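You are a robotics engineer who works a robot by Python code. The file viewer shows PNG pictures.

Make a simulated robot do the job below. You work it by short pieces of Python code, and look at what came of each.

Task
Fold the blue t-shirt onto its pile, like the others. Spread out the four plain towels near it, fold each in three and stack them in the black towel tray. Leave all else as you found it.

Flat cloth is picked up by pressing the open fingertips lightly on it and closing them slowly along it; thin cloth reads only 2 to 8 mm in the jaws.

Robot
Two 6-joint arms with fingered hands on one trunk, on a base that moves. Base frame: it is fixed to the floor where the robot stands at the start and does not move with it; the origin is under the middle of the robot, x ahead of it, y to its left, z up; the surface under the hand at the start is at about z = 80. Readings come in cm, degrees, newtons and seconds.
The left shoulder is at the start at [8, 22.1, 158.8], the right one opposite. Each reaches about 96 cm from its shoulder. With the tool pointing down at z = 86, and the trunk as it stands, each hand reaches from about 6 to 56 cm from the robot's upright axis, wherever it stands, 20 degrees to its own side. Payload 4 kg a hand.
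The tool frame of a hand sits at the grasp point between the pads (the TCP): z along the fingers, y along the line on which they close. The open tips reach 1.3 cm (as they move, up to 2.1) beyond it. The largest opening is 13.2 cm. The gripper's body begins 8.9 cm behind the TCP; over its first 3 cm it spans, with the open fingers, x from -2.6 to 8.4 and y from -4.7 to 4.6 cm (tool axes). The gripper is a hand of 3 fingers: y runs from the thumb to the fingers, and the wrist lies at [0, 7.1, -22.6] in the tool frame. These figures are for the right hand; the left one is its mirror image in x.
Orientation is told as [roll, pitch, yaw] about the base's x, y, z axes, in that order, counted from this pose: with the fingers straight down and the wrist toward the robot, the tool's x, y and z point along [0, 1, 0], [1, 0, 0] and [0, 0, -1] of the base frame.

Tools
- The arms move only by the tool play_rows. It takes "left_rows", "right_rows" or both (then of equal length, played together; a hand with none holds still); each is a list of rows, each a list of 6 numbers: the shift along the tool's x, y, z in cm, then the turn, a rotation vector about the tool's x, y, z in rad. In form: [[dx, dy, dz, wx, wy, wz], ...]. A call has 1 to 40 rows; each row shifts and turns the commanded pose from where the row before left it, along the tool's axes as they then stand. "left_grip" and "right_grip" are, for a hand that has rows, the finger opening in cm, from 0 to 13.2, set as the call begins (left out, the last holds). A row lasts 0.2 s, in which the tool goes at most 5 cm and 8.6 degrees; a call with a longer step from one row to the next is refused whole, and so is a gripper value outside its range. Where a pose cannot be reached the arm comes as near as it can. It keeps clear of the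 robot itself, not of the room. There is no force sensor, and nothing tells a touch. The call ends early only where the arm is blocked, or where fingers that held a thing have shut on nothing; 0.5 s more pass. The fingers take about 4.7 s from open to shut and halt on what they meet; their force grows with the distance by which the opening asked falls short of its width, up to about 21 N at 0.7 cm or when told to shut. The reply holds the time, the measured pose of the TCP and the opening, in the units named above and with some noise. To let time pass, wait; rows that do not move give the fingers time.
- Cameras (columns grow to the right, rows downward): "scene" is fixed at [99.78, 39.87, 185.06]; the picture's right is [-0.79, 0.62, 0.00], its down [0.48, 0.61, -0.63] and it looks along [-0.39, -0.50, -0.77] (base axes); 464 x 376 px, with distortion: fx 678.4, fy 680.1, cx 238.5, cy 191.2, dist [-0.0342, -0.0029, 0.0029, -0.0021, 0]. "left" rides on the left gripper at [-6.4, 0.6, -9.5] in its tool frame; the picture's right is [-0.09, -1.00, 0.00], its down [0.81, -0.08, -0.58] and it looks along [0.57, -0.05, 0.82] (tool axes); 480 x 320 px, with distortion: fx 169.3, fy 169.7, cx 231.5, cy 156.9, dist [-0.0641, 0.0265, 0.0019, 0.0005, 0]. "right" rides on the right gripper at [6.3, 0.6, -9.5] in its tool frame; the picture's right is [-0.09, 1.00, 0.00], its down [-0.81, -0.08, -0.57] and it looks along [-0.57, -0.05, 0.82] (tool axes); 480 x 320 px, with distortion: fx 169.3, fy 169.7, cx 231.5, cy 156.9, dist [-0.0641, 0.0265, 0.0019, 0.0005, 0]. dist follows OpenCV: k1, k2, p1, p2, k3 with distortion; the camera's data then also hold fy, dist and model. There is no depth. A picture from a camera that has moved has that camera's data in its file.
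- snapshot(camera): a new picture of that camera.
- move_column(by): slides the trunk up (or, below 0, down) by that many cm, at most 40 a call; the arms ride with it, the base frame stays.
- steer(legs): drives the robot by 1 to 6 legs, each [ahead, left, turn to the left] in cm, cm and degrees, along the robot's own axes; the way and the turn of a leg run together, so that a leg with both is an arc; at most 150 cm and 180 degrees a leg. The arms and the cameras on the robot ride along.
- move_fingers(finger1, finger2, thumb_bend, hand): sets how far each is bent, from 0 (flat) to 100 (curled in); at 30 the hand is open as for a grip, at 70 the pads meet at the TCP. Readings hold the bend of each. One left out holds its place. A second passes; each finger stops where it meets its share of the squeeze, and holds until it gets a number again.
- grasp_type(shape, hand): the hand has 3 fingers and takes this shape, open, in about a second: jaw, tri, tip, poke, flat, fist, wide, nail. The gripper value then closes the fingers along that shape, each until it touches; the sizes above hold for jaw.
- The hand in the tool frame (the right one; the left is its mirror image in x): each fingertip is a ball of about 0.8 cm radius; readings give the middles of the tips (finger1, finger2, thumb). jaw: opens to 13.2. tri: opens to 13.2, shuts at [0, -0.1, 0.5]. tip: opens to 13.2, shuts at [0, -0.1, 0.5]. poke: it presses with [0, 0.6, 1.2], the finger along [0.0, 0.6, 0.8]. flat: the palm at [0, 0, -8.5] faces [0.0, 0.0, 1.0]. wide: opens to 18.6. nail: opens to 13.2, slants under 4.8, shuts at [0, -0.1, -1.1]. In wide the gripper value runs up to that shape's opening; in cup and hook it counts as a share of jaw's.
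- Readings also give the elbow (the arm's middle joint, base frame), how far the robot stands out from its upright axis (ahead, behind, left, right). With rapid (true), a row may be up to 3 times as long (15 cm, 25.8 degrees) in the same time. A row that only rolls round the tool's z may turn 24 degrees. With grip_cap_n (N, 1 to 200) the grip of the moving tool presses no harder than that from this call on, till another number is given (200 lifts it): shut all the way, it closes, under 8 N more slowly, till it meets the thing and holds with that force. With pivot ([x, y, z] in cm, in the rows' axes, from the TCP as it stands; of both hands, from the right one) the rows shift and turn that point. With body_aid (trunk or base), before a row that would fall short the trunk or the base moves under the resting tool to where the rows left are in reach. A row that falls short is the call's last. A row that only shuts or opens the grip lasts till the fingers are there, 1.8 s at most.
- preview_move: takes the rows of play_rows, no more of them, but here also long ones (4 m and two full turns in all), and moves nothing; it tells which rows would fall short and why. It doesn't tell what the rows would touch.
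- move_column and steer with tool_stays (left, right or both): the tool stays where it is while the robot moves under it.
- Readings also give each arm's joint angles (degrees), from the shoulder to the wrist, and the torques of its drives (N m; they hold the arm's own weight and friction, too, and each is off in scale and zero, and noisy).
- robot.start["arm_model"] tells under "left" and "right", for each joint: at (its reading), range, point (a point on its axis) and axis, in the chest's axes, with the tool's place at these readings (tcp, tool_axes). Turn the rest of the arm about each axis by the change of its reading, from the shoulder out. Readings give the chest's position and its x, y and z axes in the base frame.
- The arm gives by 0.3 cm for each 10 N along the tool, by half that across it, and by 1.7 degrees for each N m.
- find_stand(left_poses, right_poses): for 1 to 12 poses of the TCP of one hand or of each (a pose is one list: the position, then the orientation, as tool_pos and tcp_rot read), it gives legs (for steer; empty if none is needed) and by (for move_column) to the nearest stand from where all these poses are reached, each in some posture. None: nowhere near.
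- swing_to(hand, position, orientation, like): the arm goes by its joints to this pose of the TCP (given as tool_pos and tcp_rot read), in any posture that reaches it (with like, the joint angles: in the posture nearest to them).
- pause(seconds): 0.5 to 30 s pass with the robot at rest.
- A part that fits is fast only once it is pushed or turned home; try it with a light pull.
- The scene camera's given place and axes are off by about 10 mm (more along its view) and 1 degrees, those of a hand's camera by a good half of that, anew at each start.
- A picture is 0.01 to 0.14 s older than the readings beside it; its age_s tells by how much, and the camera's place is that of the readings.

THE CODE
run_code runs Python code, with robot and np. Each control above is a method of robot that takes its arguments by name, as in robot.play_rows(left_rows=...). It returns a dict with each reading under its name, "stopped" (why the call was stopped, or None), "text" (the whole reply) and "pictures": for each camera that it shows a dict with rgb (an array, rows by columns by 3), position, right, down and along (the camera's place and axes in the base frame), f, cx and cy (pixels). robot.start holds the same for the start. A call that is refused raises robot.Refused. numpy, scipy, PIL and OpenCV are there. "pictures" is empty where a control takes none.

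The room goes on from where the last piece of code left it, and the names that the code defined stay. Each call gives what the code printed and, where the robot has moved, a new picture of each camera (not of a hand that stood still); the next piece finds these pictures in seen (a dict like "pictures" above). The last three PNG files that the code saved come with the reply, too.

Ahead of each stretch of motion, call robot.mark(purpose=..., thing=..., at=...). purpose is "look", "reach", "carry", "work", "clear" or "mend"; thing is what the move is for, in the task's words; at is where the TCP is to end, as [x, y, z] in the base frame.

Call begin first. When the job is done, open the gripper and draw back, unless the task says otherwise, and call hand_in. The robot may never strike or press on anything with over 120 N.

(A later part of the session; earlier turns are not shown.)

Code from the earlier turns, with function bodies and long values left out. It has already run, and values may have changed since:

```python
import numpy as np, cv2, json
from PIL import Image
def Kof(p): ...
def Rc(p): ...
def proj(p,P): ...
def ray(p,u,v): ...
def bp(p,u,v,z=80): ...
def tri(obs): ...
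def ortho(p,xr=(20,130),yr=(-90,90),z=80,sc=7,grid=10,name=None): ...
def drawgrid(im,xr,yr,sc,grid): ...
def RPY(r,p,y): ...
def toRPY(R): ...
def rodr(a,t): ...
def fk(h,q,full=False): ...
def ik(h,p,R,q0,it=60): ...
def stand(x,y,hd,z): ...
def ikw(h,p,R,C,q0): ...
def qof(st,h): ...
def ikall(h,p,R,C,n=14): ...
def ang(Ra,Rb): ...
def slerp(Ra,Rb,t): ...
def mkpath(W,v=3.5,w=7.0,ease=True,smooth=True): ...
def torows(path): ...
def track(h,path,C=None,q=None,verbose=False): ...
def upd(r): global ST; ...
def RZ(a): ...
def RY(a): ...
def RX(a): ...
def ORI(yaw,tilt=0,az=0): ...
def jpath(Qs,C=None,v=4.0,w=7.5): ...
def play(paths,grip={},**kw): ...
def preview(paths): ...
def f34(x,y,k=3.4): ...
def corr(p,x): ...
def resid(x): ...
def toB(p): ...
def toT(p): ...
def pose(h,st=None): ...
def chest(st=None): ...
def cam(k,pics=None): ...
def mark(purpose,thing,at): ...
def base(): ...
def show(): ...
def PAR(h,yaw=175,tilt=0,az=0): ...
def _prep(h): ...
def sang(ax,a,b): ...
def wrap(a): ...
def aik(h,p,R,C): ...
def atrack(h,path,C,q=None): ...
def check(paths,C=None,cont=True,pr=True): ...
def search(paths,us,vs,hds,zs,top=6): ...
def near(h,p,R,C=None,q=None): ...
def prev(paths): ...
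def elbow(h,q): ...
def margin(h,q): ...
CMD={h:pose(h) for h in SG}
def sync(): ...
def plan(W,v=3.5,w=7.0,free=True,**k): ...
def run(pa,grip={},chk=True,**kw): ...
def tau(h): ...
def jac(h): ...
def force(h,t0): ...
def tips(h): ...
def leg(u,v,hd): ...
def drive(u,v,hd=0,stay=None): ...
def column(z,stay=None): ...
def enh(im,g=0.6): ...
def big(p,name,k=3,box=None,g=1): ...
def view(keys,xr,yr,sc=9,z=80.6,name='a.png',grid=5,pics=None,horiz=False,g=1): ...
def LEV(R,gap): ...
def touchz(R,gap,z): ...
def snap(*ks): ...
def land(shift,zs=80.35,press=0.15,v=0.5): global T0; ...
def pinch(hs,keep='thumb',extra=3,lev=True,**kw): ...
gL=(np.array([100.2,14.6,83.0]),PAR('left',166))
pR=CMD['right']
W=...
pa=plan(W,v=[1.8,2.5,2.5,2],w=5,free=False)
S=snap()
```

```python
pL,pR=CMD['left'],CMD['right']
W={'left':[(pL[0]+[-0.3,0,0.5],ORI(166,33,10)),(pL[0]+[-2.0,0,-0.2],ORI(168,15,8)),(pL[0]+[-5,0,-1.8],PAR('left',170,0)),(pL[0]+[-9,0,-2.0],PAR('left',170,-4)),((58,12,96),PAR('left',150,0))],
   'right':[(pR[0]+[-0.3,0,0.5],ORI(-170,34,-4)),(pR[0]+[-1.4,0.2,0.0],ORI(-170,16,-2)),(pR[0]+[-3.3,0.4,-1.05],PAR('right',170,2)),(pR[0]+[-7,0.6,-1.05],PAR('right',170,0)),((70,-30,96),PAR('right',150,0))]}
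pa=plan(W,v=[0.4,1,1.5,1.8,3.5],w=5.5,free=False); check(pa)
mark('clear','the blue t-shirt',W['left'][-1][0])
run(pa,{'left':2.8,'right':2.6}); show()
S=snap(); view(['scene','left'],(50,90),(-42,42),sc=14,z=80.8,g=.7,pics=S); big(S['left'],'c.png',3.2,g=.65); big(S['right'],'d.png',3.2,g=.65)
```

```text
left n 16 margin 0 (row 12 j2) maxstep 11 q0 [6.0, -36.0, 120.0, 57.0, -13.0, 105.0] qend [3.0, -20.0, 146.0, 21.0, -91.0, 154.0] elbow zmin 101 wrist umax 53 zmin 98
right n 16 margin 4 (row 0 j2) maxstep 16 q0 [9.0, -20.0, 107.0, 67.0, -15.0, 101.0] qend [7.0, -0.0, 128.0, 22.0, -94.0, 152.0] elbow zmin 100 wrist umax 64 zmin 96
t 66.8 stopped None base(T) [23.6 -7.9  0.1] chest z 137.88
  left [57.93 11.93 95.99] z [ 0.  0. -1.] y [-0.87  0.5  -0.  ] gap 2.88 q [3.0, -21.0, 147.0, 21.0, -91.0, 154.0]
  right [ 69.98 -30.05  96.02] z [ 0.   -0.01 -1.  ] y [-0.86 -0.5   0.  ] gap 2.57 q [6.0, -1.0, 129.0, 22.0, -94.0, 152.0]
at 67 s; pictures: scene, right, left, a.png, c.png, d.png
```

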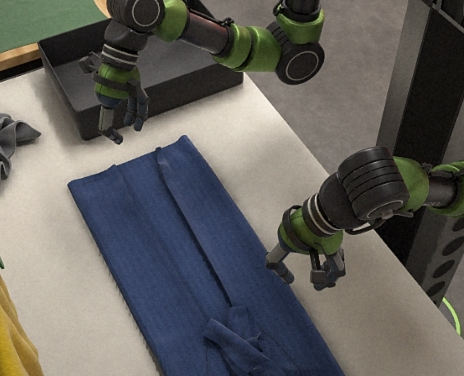

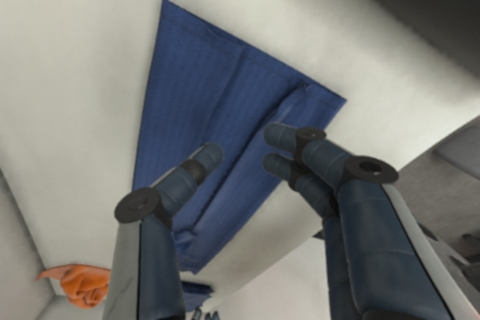

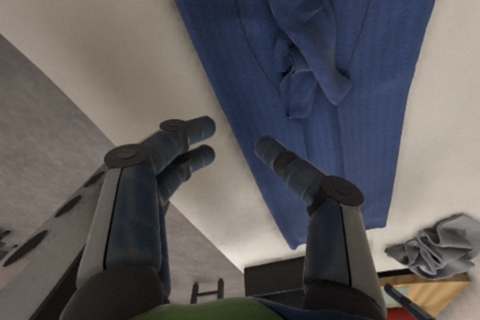

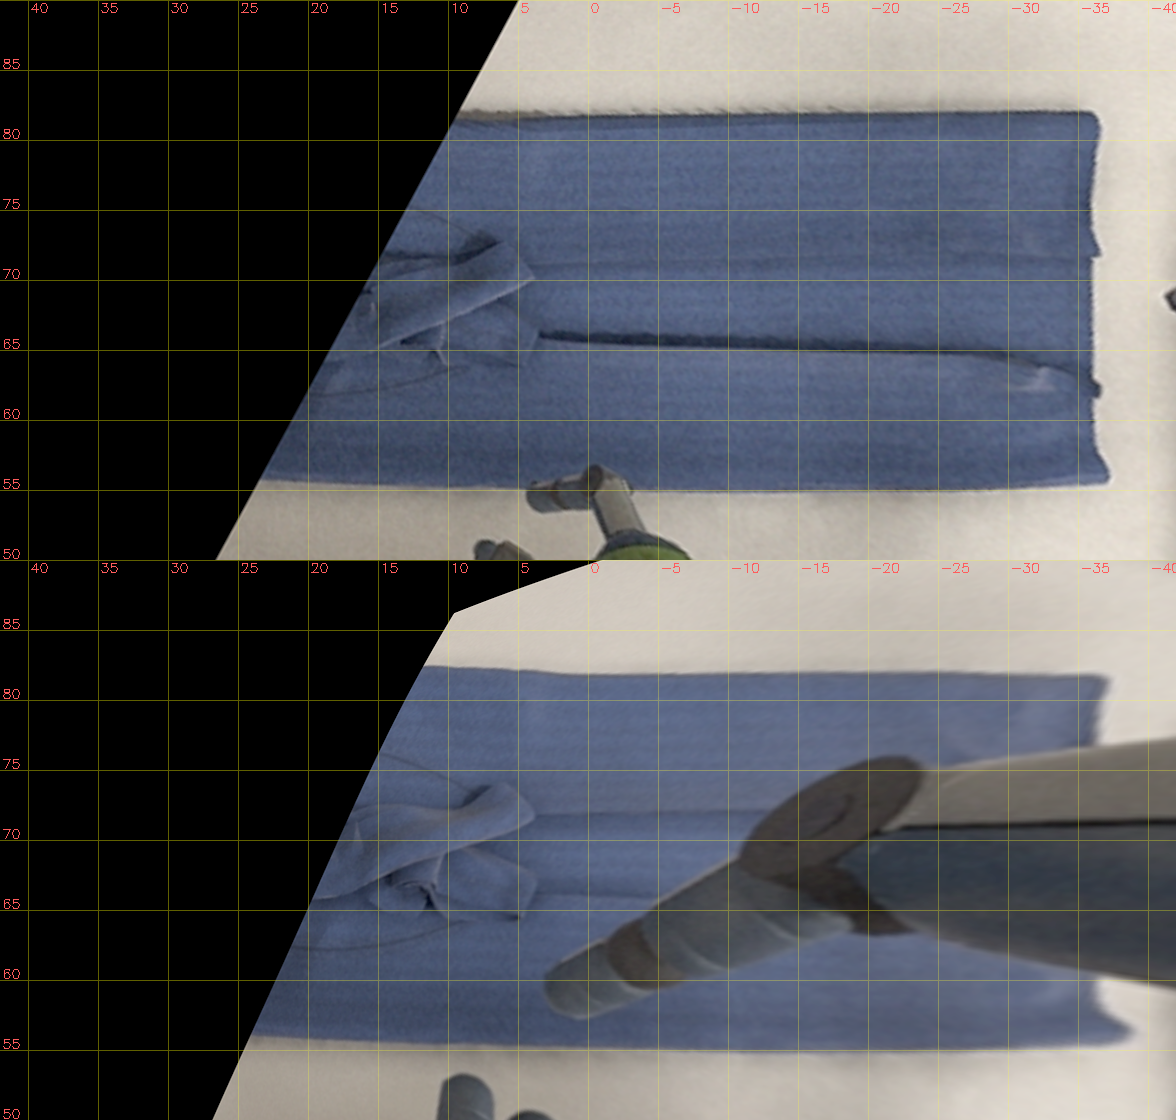

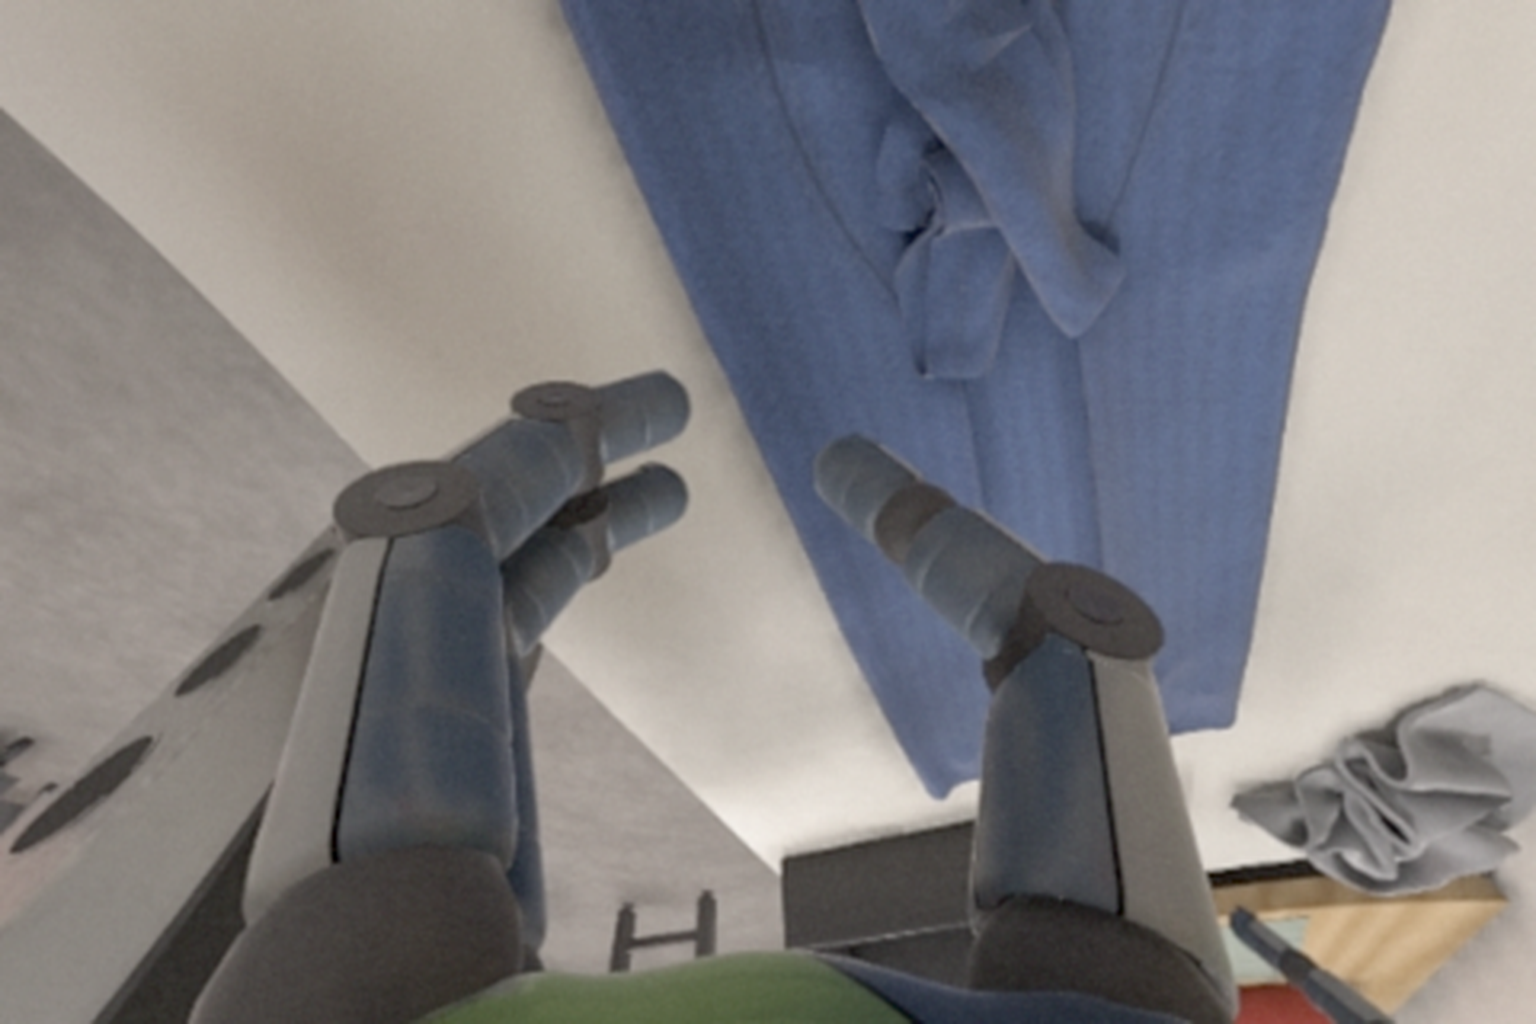

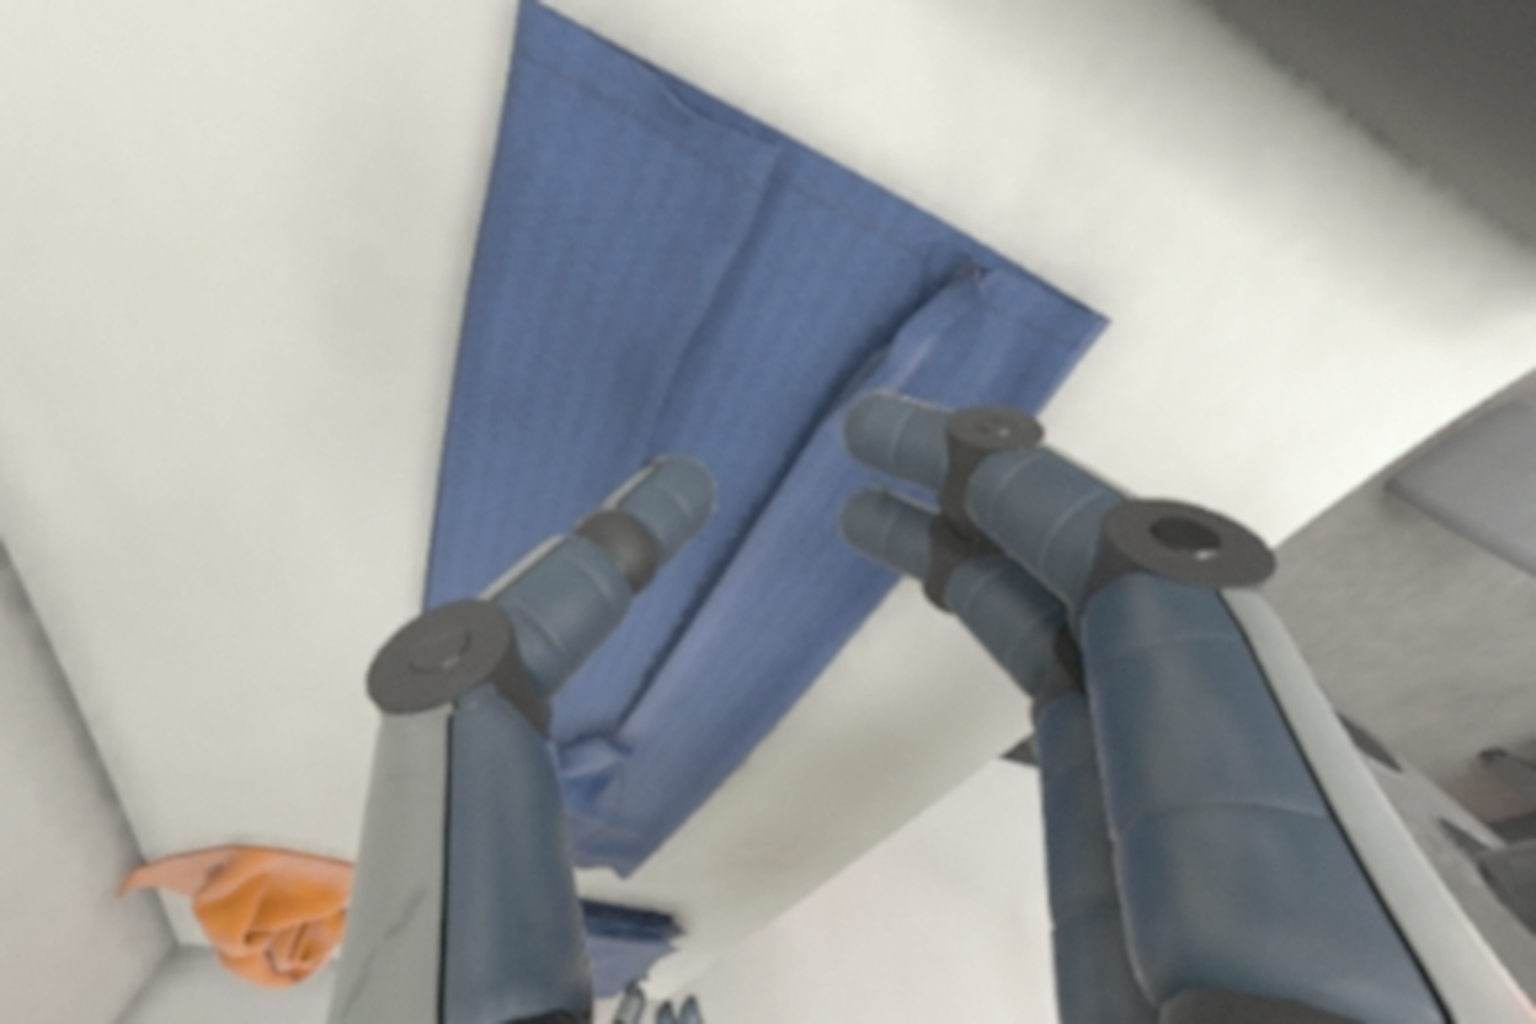

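```python
Sc,Lc=cam('scene',S),cam('left',S)
def sweep(keys,xr,yr,zs,sc=16,pics=None,name='a.png',g=.6):
    rows=[np.hstack([enh(ortho(cam(k,pics),xr=xr,yr=yr,sc=sc,z=z,grid=5),g) for z in zs]) for k in keys]
    Image.fromarray(np.vstack(rows)).save(name)
big(S['scene'],'b.png',9,(185,290,305,376),g=.6)
big(S['left'],'c.png',8,(240,0,380,130),g=.6)
```

```text
at 67 s; pictures: b.png, c.png
```

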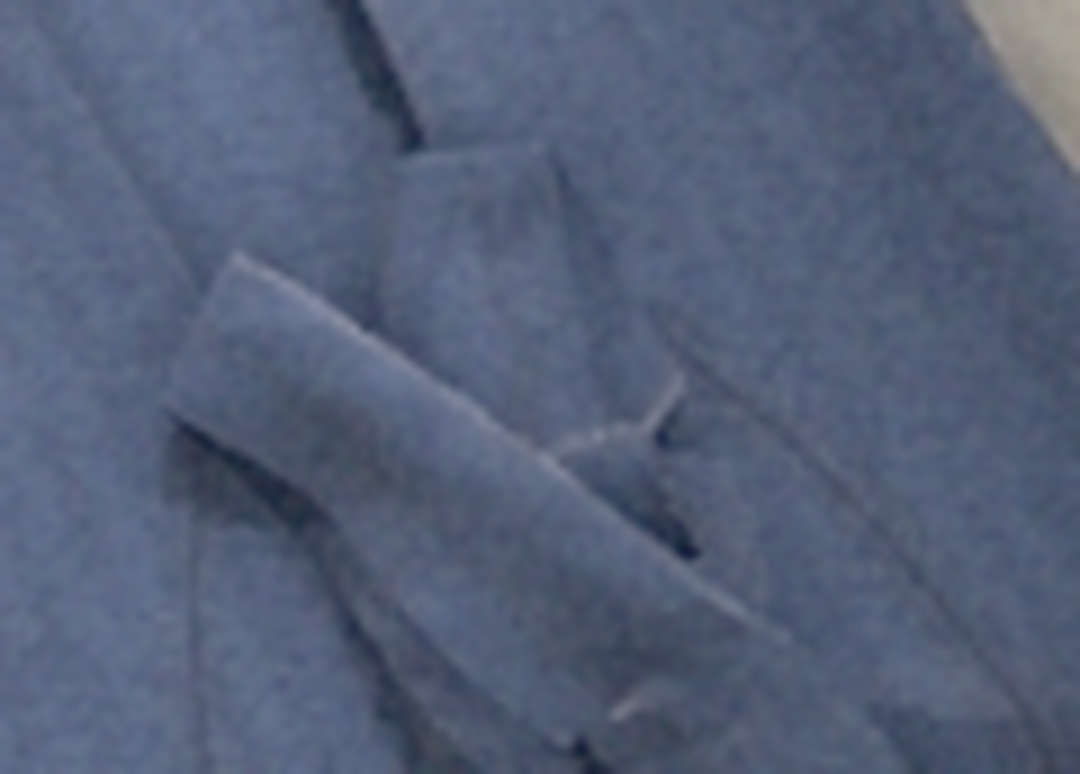

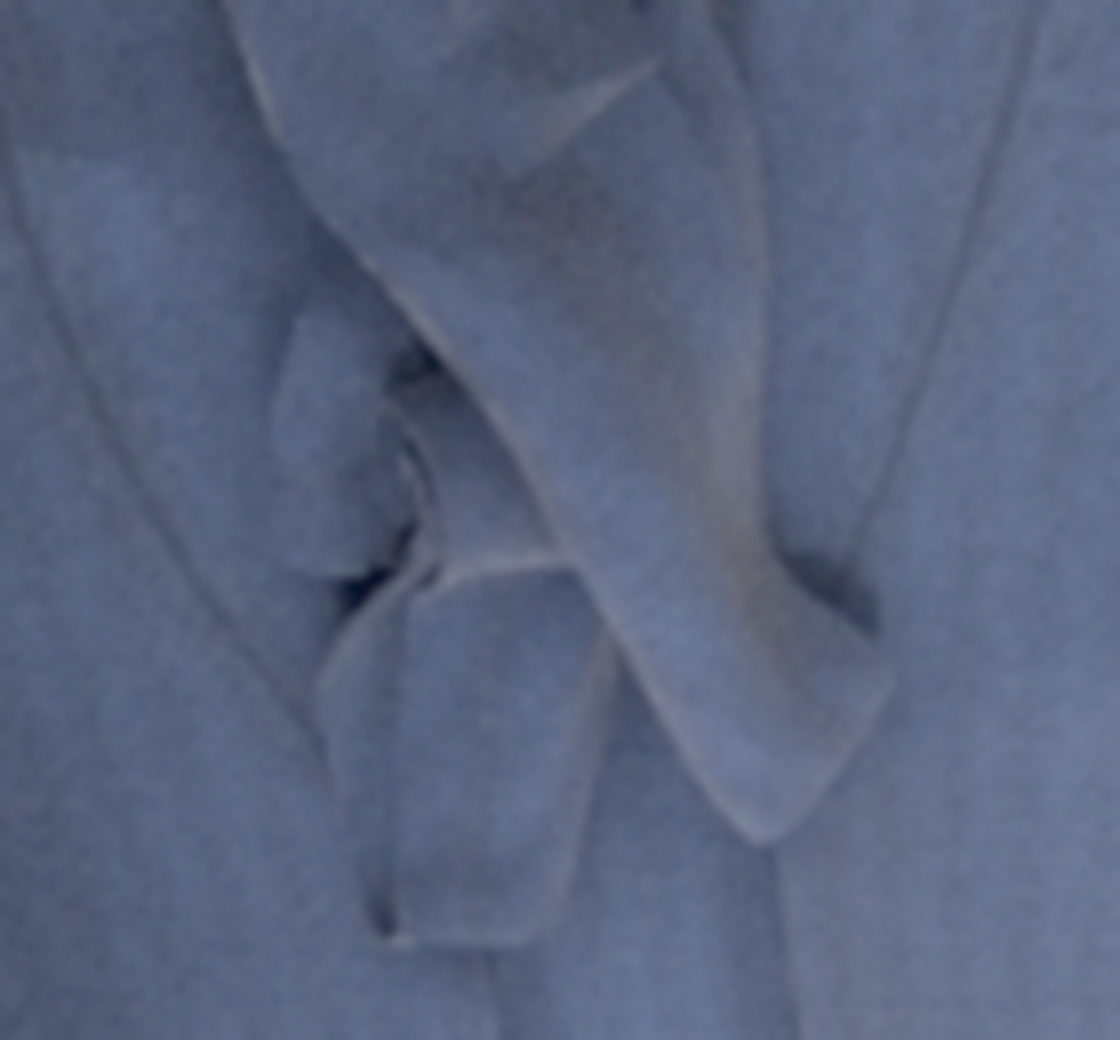

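```python
def px(x,y,k,box=(0,0)): return ((x+.5)/k-.5+box[0],(y+.5)/k-.5+box[1])
for a,b in [((237,252),(765,845)),((168,405),(885,660)),((547,145),(385,940)),((620,715),(555,135)),((655,430),(420,570)),((550,460),(570,555))]:
    X,res=tri([(Sc,*px(*a,9,(185,290))),(Lc,*px(*b,8,(240,0)))]); print(X.round(1),[r.tolist() for r in res])
```

```text
[70.6  5.1 83.2] [[0.1, 0.3], [0.1, 0.3]]
[73.1  7.1 82.7] [[0.4, 0.9], [0.4, 1.2]]
[64.2  5.4 82. ] [[0.2, 0.6], [0.2, 0.7]]
[68.9 16.5 83.4] [[0.0, 0.1], [0.1, 0.0]]
[65.8 12.2 84. ] [[-0.3, -0.3], [-0.3, -0.4]]
[67.8 11.7 84.2] [[-0.8, -1.1], [-0.9, -1.6]]
at 67 s; pictures: none, as the robot has not moved
```

```python
mark('mend','the blue t-shirt',[62,14,97])
column(148)
pa=plan({'left':[((63,14,97),ORI(90,18,15))]}); check(pa); run(pa); show()
S=snap('left','scene'); big(S['left'],'c.png',3.2,g=.6); view(['left'],(50,90),(-10,40),sc=24,z=82,g=.6,pics=S)
```

```text
left n 11 margin 1 (row 0 j3) maxstep 8 q0 [3.0, -20.0, 146.0, 20.0, -91.0, 154.0] qend [11.0, -18.0, 128.0, 38.0, -99.0, 82.0] elbow zmin 111 wrist umax 56 zmin 119
t 71.3 stopped None base(T) [23.6 -7.9  0.1] chest z 147.93
  left [63.   13.98 97.15] z [ 0.3   0.08 -0.95] y [-0.01  1.    0.08] gap 2.88 q [11.0, -19.0, 128.0, 39.0, -99.0, 82.0]
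  right [ 70.03 -30.08 106.11] z [ 0. -0. -1.] y [-0.87 -0.5   0.  ] gap 2.57 q [6.0, -1.0, 129.0, 22.0, -94.0, 152.0]
at 71 s; pictures: scene, right, left, c.png, a.png
```

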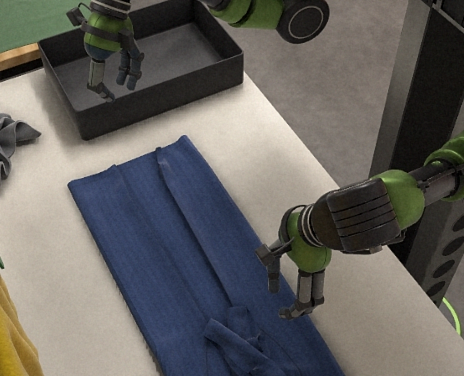

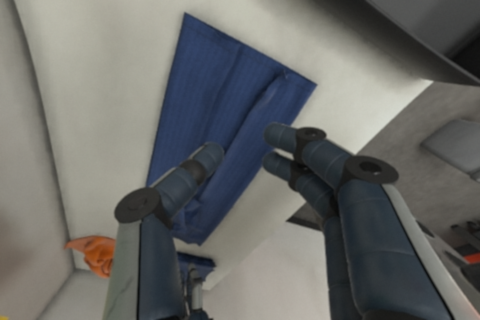

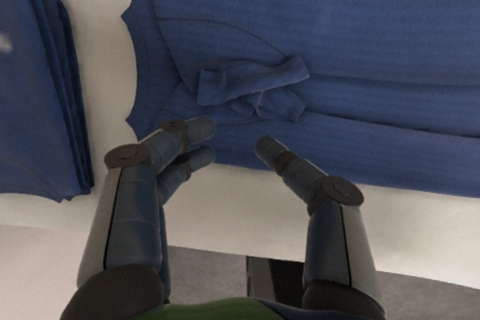

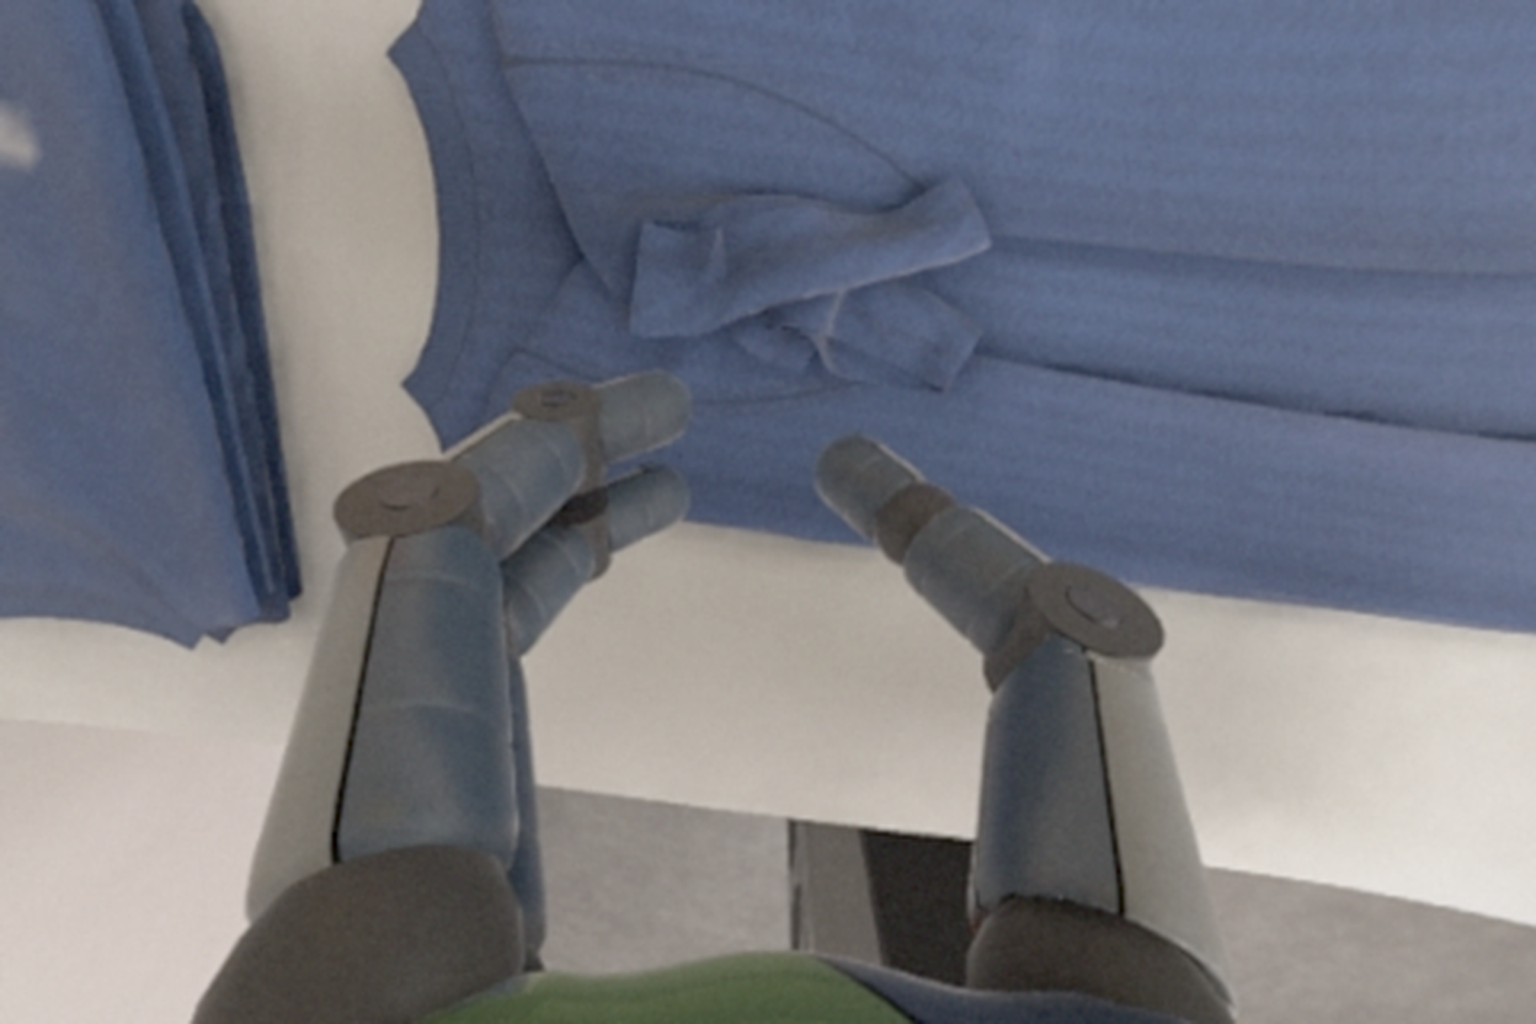

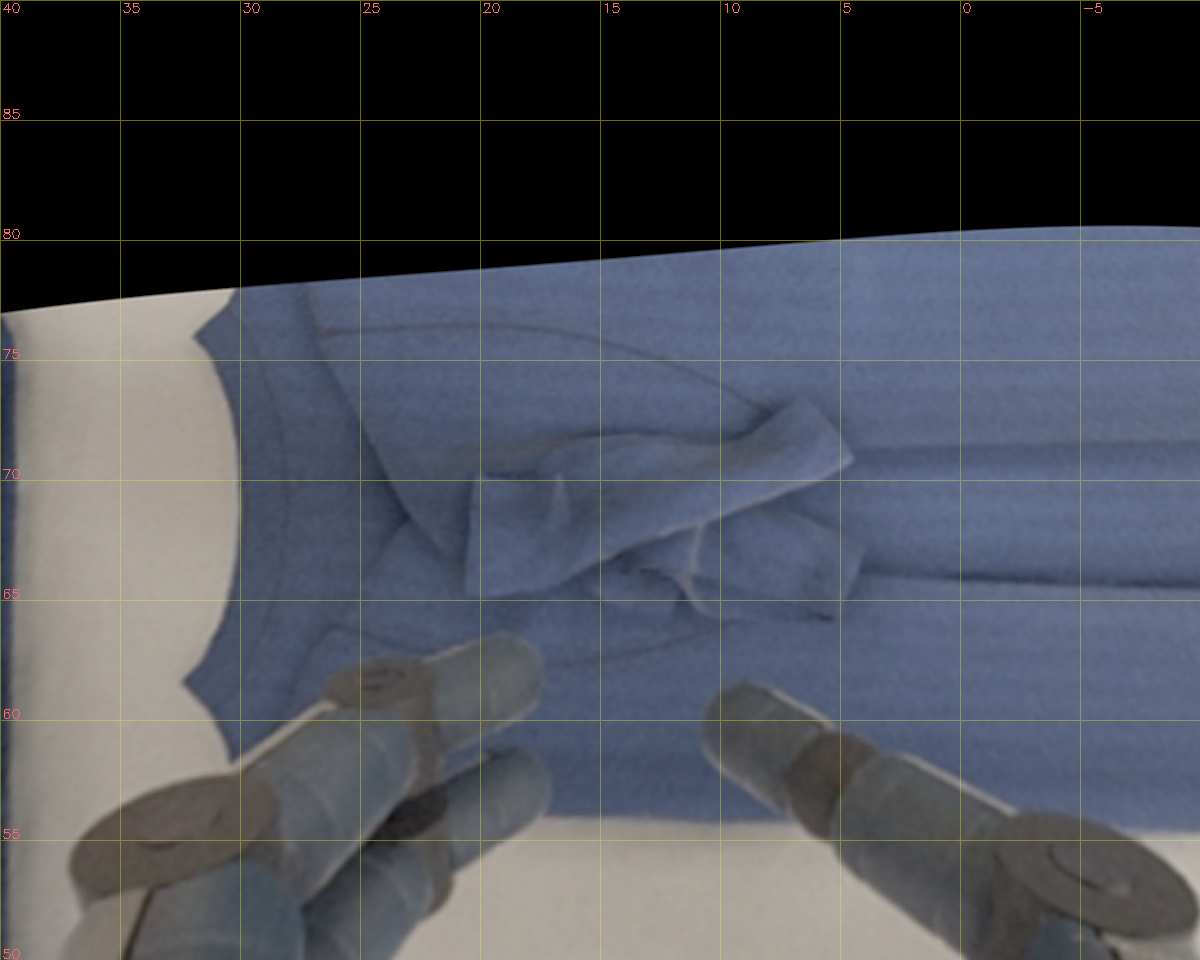

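```python
R9=ORI(90); vv=12.3
pa=plan({'left':[((75,vv,88),ORI(90,6)),((77.5,vv,83.3),R9),((74,vv,82.6),R9),((71,vv,83.0),R9),((68,vv,83.3),R9),((64,vv,83.1),R9),((60,vv,82.8),R9),((58,vv,86),ORI(90,4)),((62,10,96),ORI(90,15,0))]},v=[3.5,2.5,1.5,1.5,1.5,1.5,1.5,2,3.5]); check(pa)
mark('mend','the blue t-shirt',[62,10,96])
run(pa,{'left':6.8}); show()
S=snap('left','scene'); big(S['scene'],'c.png',7,(150,250,350,376),g=.6); view(['left'],(50,85),(-10,40),sc=24,z=82,g=.6,pics=S)
```

```text
left n 26 margin 3 (row 23 j2) maxstep 9 q0 [11.0, -18.0, 128.0, 38.0, -99.0, 82.0] qend [6.0, -19.0, 126.0, 42.0, -96.0, 87.0] elbow zmin 110 wrist umax 77 zmin 105
t 77.1 stopped None base(T) [23.6 -7.9  0.1] chest z 147.93
  left [61.99 10.05 95.96] z [ 0.26  0.01 -0.97] y [0.   1.   0.01] gap 6.74 q [6.0, -20.0, 127.0, 41.0, -96.0, 87.0]
  right [ 70.05 -30.09 106.11] z [ 0. -0. -1.] y [-0.86 -0.5   0.  ] gap 2.57 q [6.0, -1.0, 129.0, 22.0, -94.0, 152.0]
at 77 s; pictures: scene, left, c.png, a.png
```

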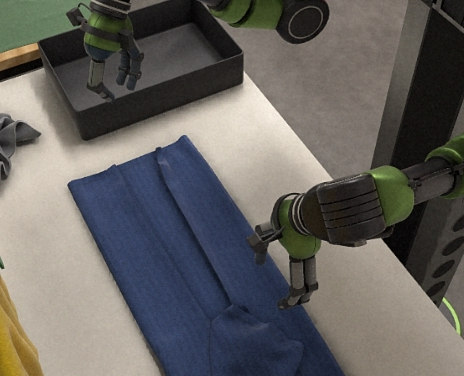

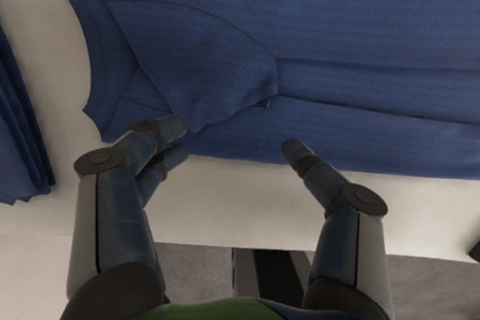

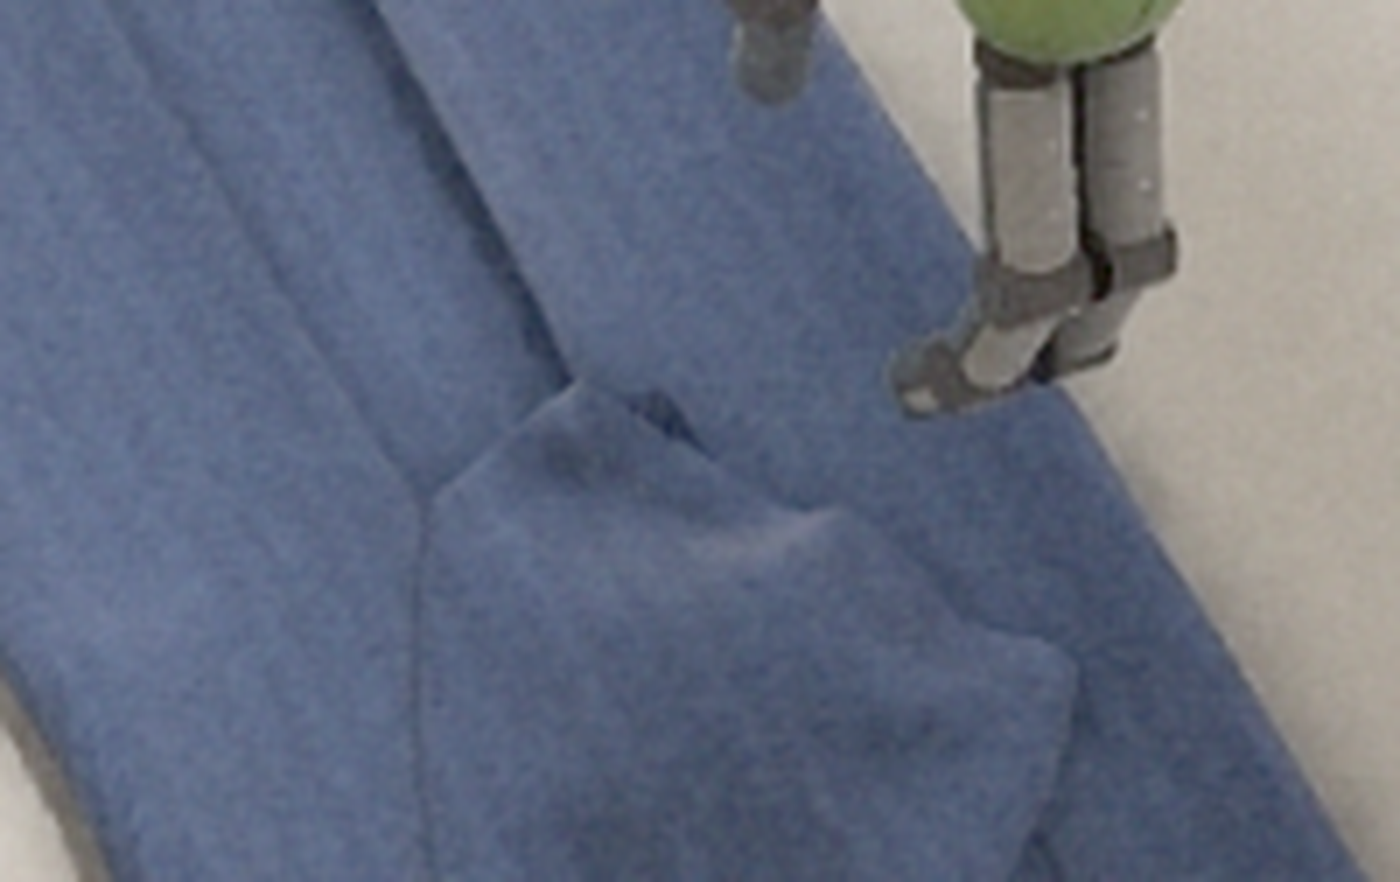

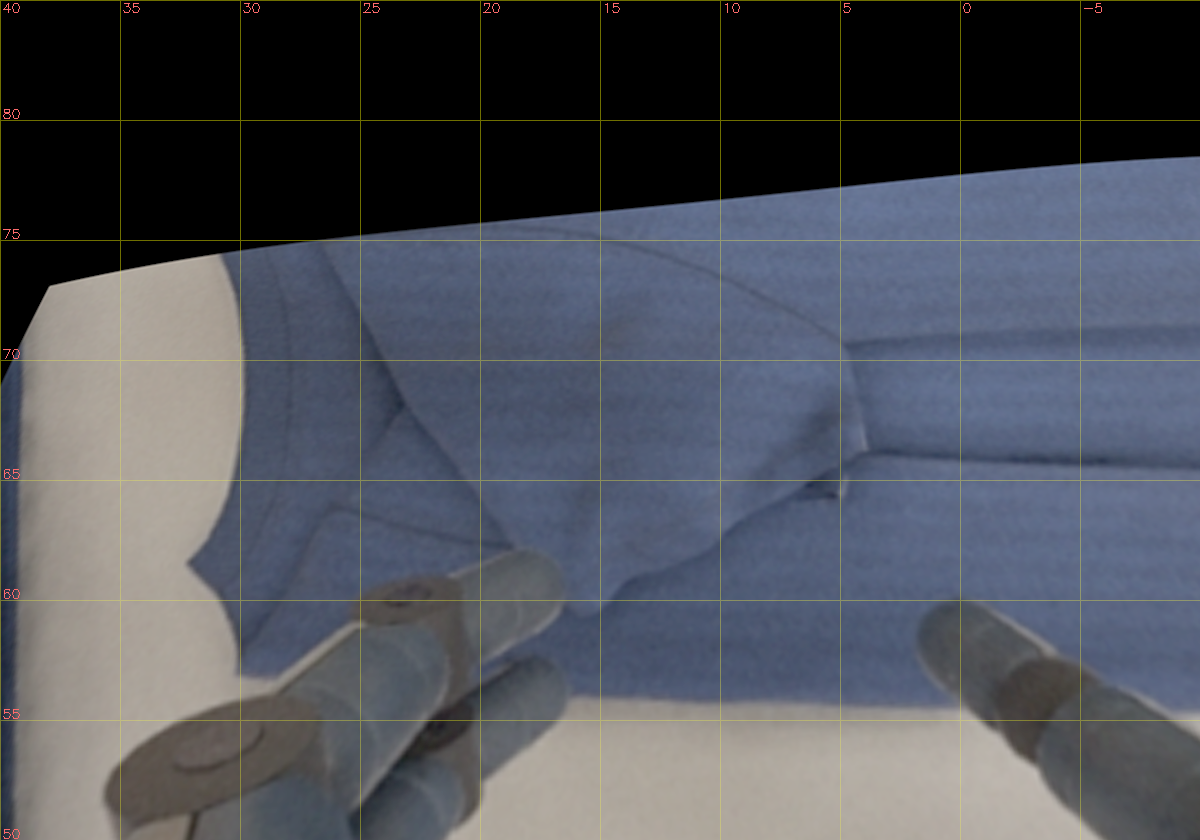

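```python
uN,uF=57.8,79.3
def HF(v,z,tilt): return {'left':(np.array([uN,v,z]),ORI(90,tilt,-90)),'right':(np.array([uF,v,z]),ORI(-90,tilt,-90))}
def join(*ps): return {h:[p[h] for p in ps] for h in ps[0]}
A=join(HF(-33.6,81.9,0),HF(-23,101,15)); B=join(HF(19,101,15),HF(26,84,40),HF(31,83.2,0))
res=[]
for hd in [0,10,20,30]:
  for u in [18,22]:
    for v in [-30,-26,-22,-18]:
      for z in [152,148,144,140]:
        res.append((round(min(check(A,stand(u,v,hd,z),pr=False),check(B,stand(u,v+42,hd,z),pr=False)),1),u,v,hd,z))
res.sort(reverse=True); print([tuple(map(float,r)) for r in res[:16]])
```

```text
[(15.0, 22.0, -26.0, 30.0, 152.0), (14.9, 22.0, -22.0, 20.0, 152.0), (13.5, 18.0, -22.0, 30.0, 152.0), (12.6, 22.0, -22.0, 30.0, 152.0), (12.5, 22.0, -18.0, 20.0, 152.0), (11.7, 22.0, -26.0, 20.0, 148.0), (11.6, 22.0, -30.0, 30.0, 148.0), (10.8, 18.0, -22.0, 20.0, 148.0), (10.3, 18.0, -26.0, 30.0, 148.0), (10.1, 22.0, -18.0, 30.0, 152.0), (9.4, 22.0, -18.0, 10.0, 148.0), (9.2, 22.0, -22.0, 20.0, 148.0), (9.2, 22.0, -26.0, 10.0, 144.0), (9.1, 22.0, -26.0, 30.0, 148.0), (8.8, 22.0, -30.0, 20.0, 144.0), (8.3, 22.0, -22.0, 10.0, 148.0)]
at 77 s; pictures: none, as the robot has not moved
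```

```python
mark('reach','the blue t-shirt',[uN,-33.6,84])
drive(22,-25,23); show()
g=HF(-33.6,84,0)
pa=plan({'left':[(g['left'][0]+[-1,5,5],ORI(92,0)),g['left']],'right':[(g['right'][0]+[-1,1,5],ORI(-92,0)),g['right']]},v=[4,2]); check(pa)
run(pa,{'left':3.0,'right':3.0}); show()
S=snap(); view(['left','right'],(50,88),(-45,-20),sc=22,z=80.6,g=.6,pics=S,horiz=True); print(tips('left'),tips('right'))
```

```text
t 78.9 stopped None base(T) [ 21.9 -25.2  23.4] chest z 147.93
  left [50.32  6.96 95.84] z [ 0.24  0.1  -0.97] y [-0.39  0.92  0.  ] gap 6.74 q [6.0, -20.0, 127.0, 41.0, -96.0, 87.0]
  right [ 73.44 -26.74 106.13] z [ 0.   -0.01 -1.  ] y [-0.6 -0.8  0. ] gap 2.57 q [6.0, -1.0, 129.0, 22.0, -94.0, 152.0]
left n 16 margin 6 (row 0 j2) maxstep 10 q0 [6.0, -19.0, 126.0, 41.0, -96.0, 87.0] qend [-57.0, 12.0, 76.0, 35.0, -67.0, 116.0] elbow zmin 110 wrist umax 58 zmin 107
right n 16 margin 18 (row 0 j3) maxstep 5 q0 [7.0, -0.0, 129.0, 22.0, -94.0, 152.0] qend [22.0, 6.0, 83.0, 40.0, -88.0, 90.0] elbow zmin 110 wrist umax 79 zmin 107
t 83.5 stopped None base(T) [ 21.9 -25.2  23.4] chest z 147.93
  left [ 57.7  -33.85  84.  ] z [ 0.    0.01 -1.  ] y [0.   1.   0.01] gap 3.02 q [-58.0, 11.0, 77.0, 35.0, -67.0, 116.0]
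  right [ 79.24 -33.82  83.92] z [ 0. -0. -1.] y [-0. -1.  0.] gap 2.93 q [22.0, 5.0, 85.0, 40.0, -88.0, 91.0]
[[ 58.91 -31.53  83.55]
 [ 56.55 -31.54  83.52]
 [ 57.71 -36.09  83.53]] [[ 80.48 -36.12  83.37]
 [ 78.02 -36.16  83.38]
 [ 79.23 -31.42  83.56]]
at 83 s; pictures: scene, right, left, a.png
```

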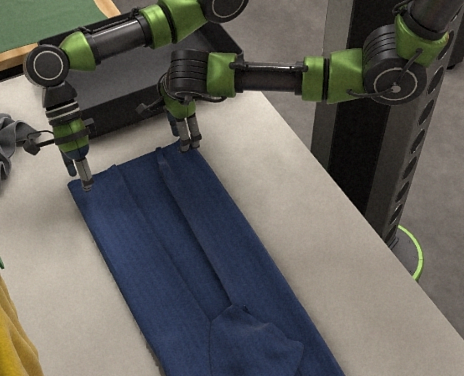

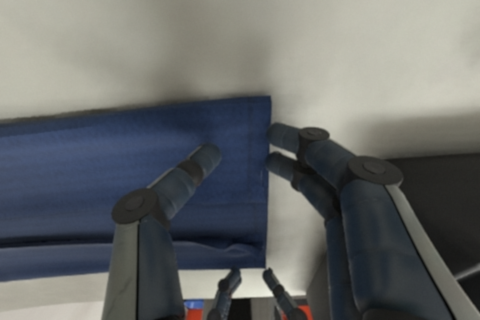

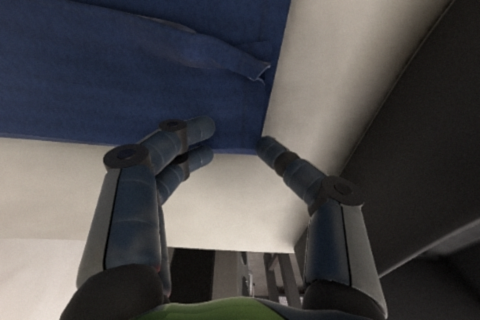

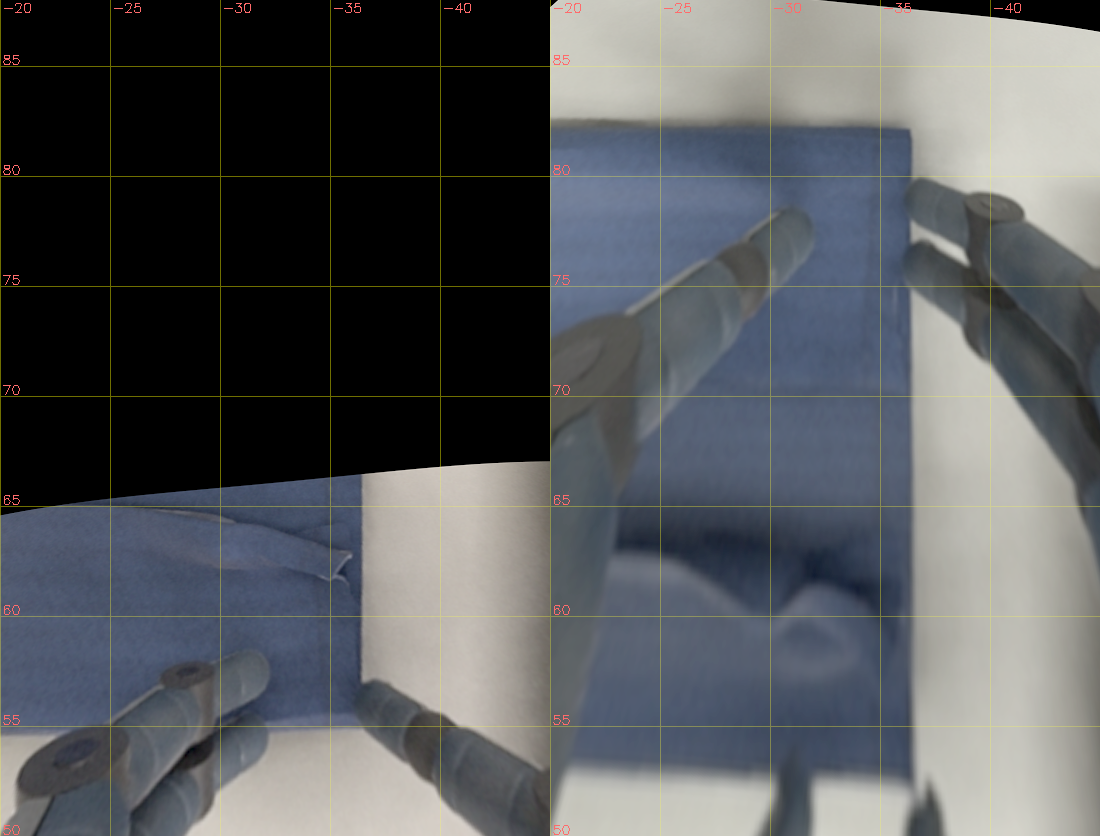

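```python
land({'left':(0.1,0.5),'right':(0.1,0.4)},zs=80.62,press=0.15)
```

```text
left cmd [ 57.8  -33.35  81.75] meas [ 57.81 -33.33  81.88] F [-1.1  2.   4.1] tips z [81.43 81.4  81.41]
right cmd [ 79.34 -33.42  81.82] meas [ 79.35 -33.45  82.01] F [-2.2 -1.5  3.7] tips z [81.46 81.47 81.65]
at 85 s; pictures: scene, right, left
```

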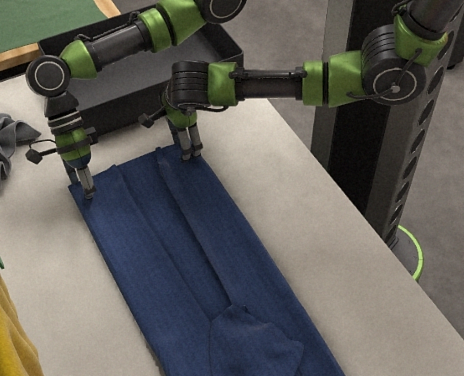

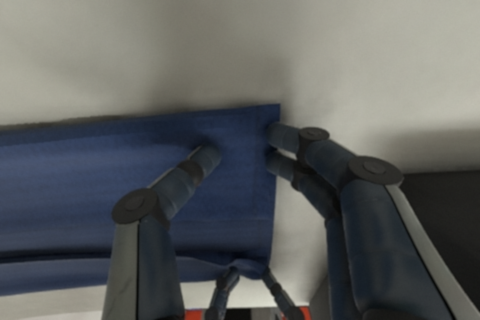

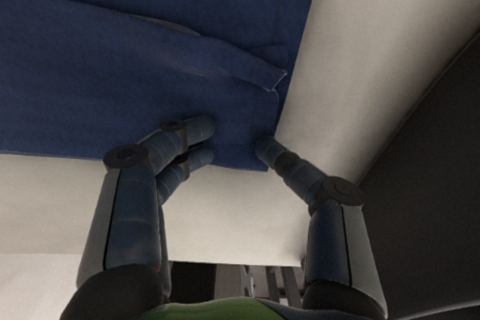

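```python
mark('work','the blue t-shirt',[uN,-30.5,87])
pinch(['left','right'],{'left':'fingers','right':'thumb'})
g=HF(-30.7,87,4)
run(plan({h:[g[h]] for h in g},v=1.6,free=False)); show()
```

```text
left gap 0.0 bend [71.0, 71.0, 70.0] pos [ 57.75 -31.98  81.89] F [-0.6  1.3  5. ]
right gap 0.0 bend [70.0, 70.0, 70.0] pos [ 79.33 -32.15  82.07] F [-0.   0.2  2.3]
t 89.2 stopped None base(T) [ 21.9 -25.2  23.4] chest z 147.93
  left [ 57.79 -30.69  86.98] z [ 0.   -0.07 -1.  ] y [-0.    1.   -0.07] gap 0.0 q [-52.0, 6.0, 87.0, 39.0, -72.0, 114.0]
  right [ 79.32 -30.77  87.03] z [-0.   -0.06 -1.  ] y [ 0.   -1.    0.06] gap 0.0 q [15.0, 5.0, 90.0, 36.0, -90.0, 99.0]
at 89 s; pictures: scene, right, left
```

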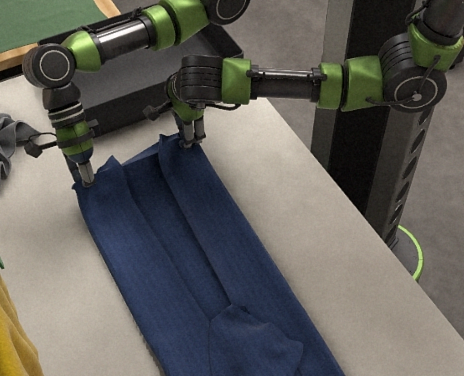

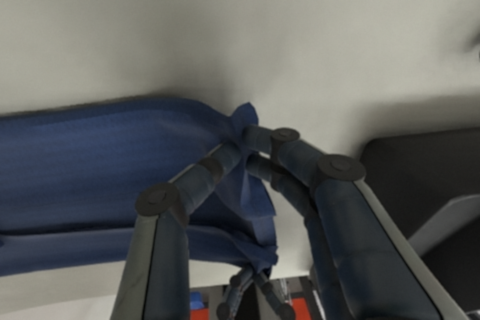

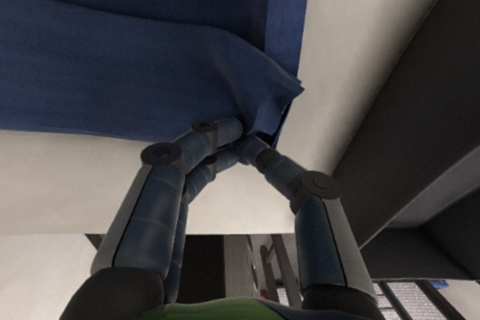

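```python
big(seen['scene'],'a.png',8,(55,115,225,235),g=.6); big(seen['right'],'b.png',5,(120,70,360,320),g=.6); big(seen['left'],'c.png',5,(150,0,380,200),g=.55)
```

```text
at 89 s; pictures: a.png, b.png, c.png
```

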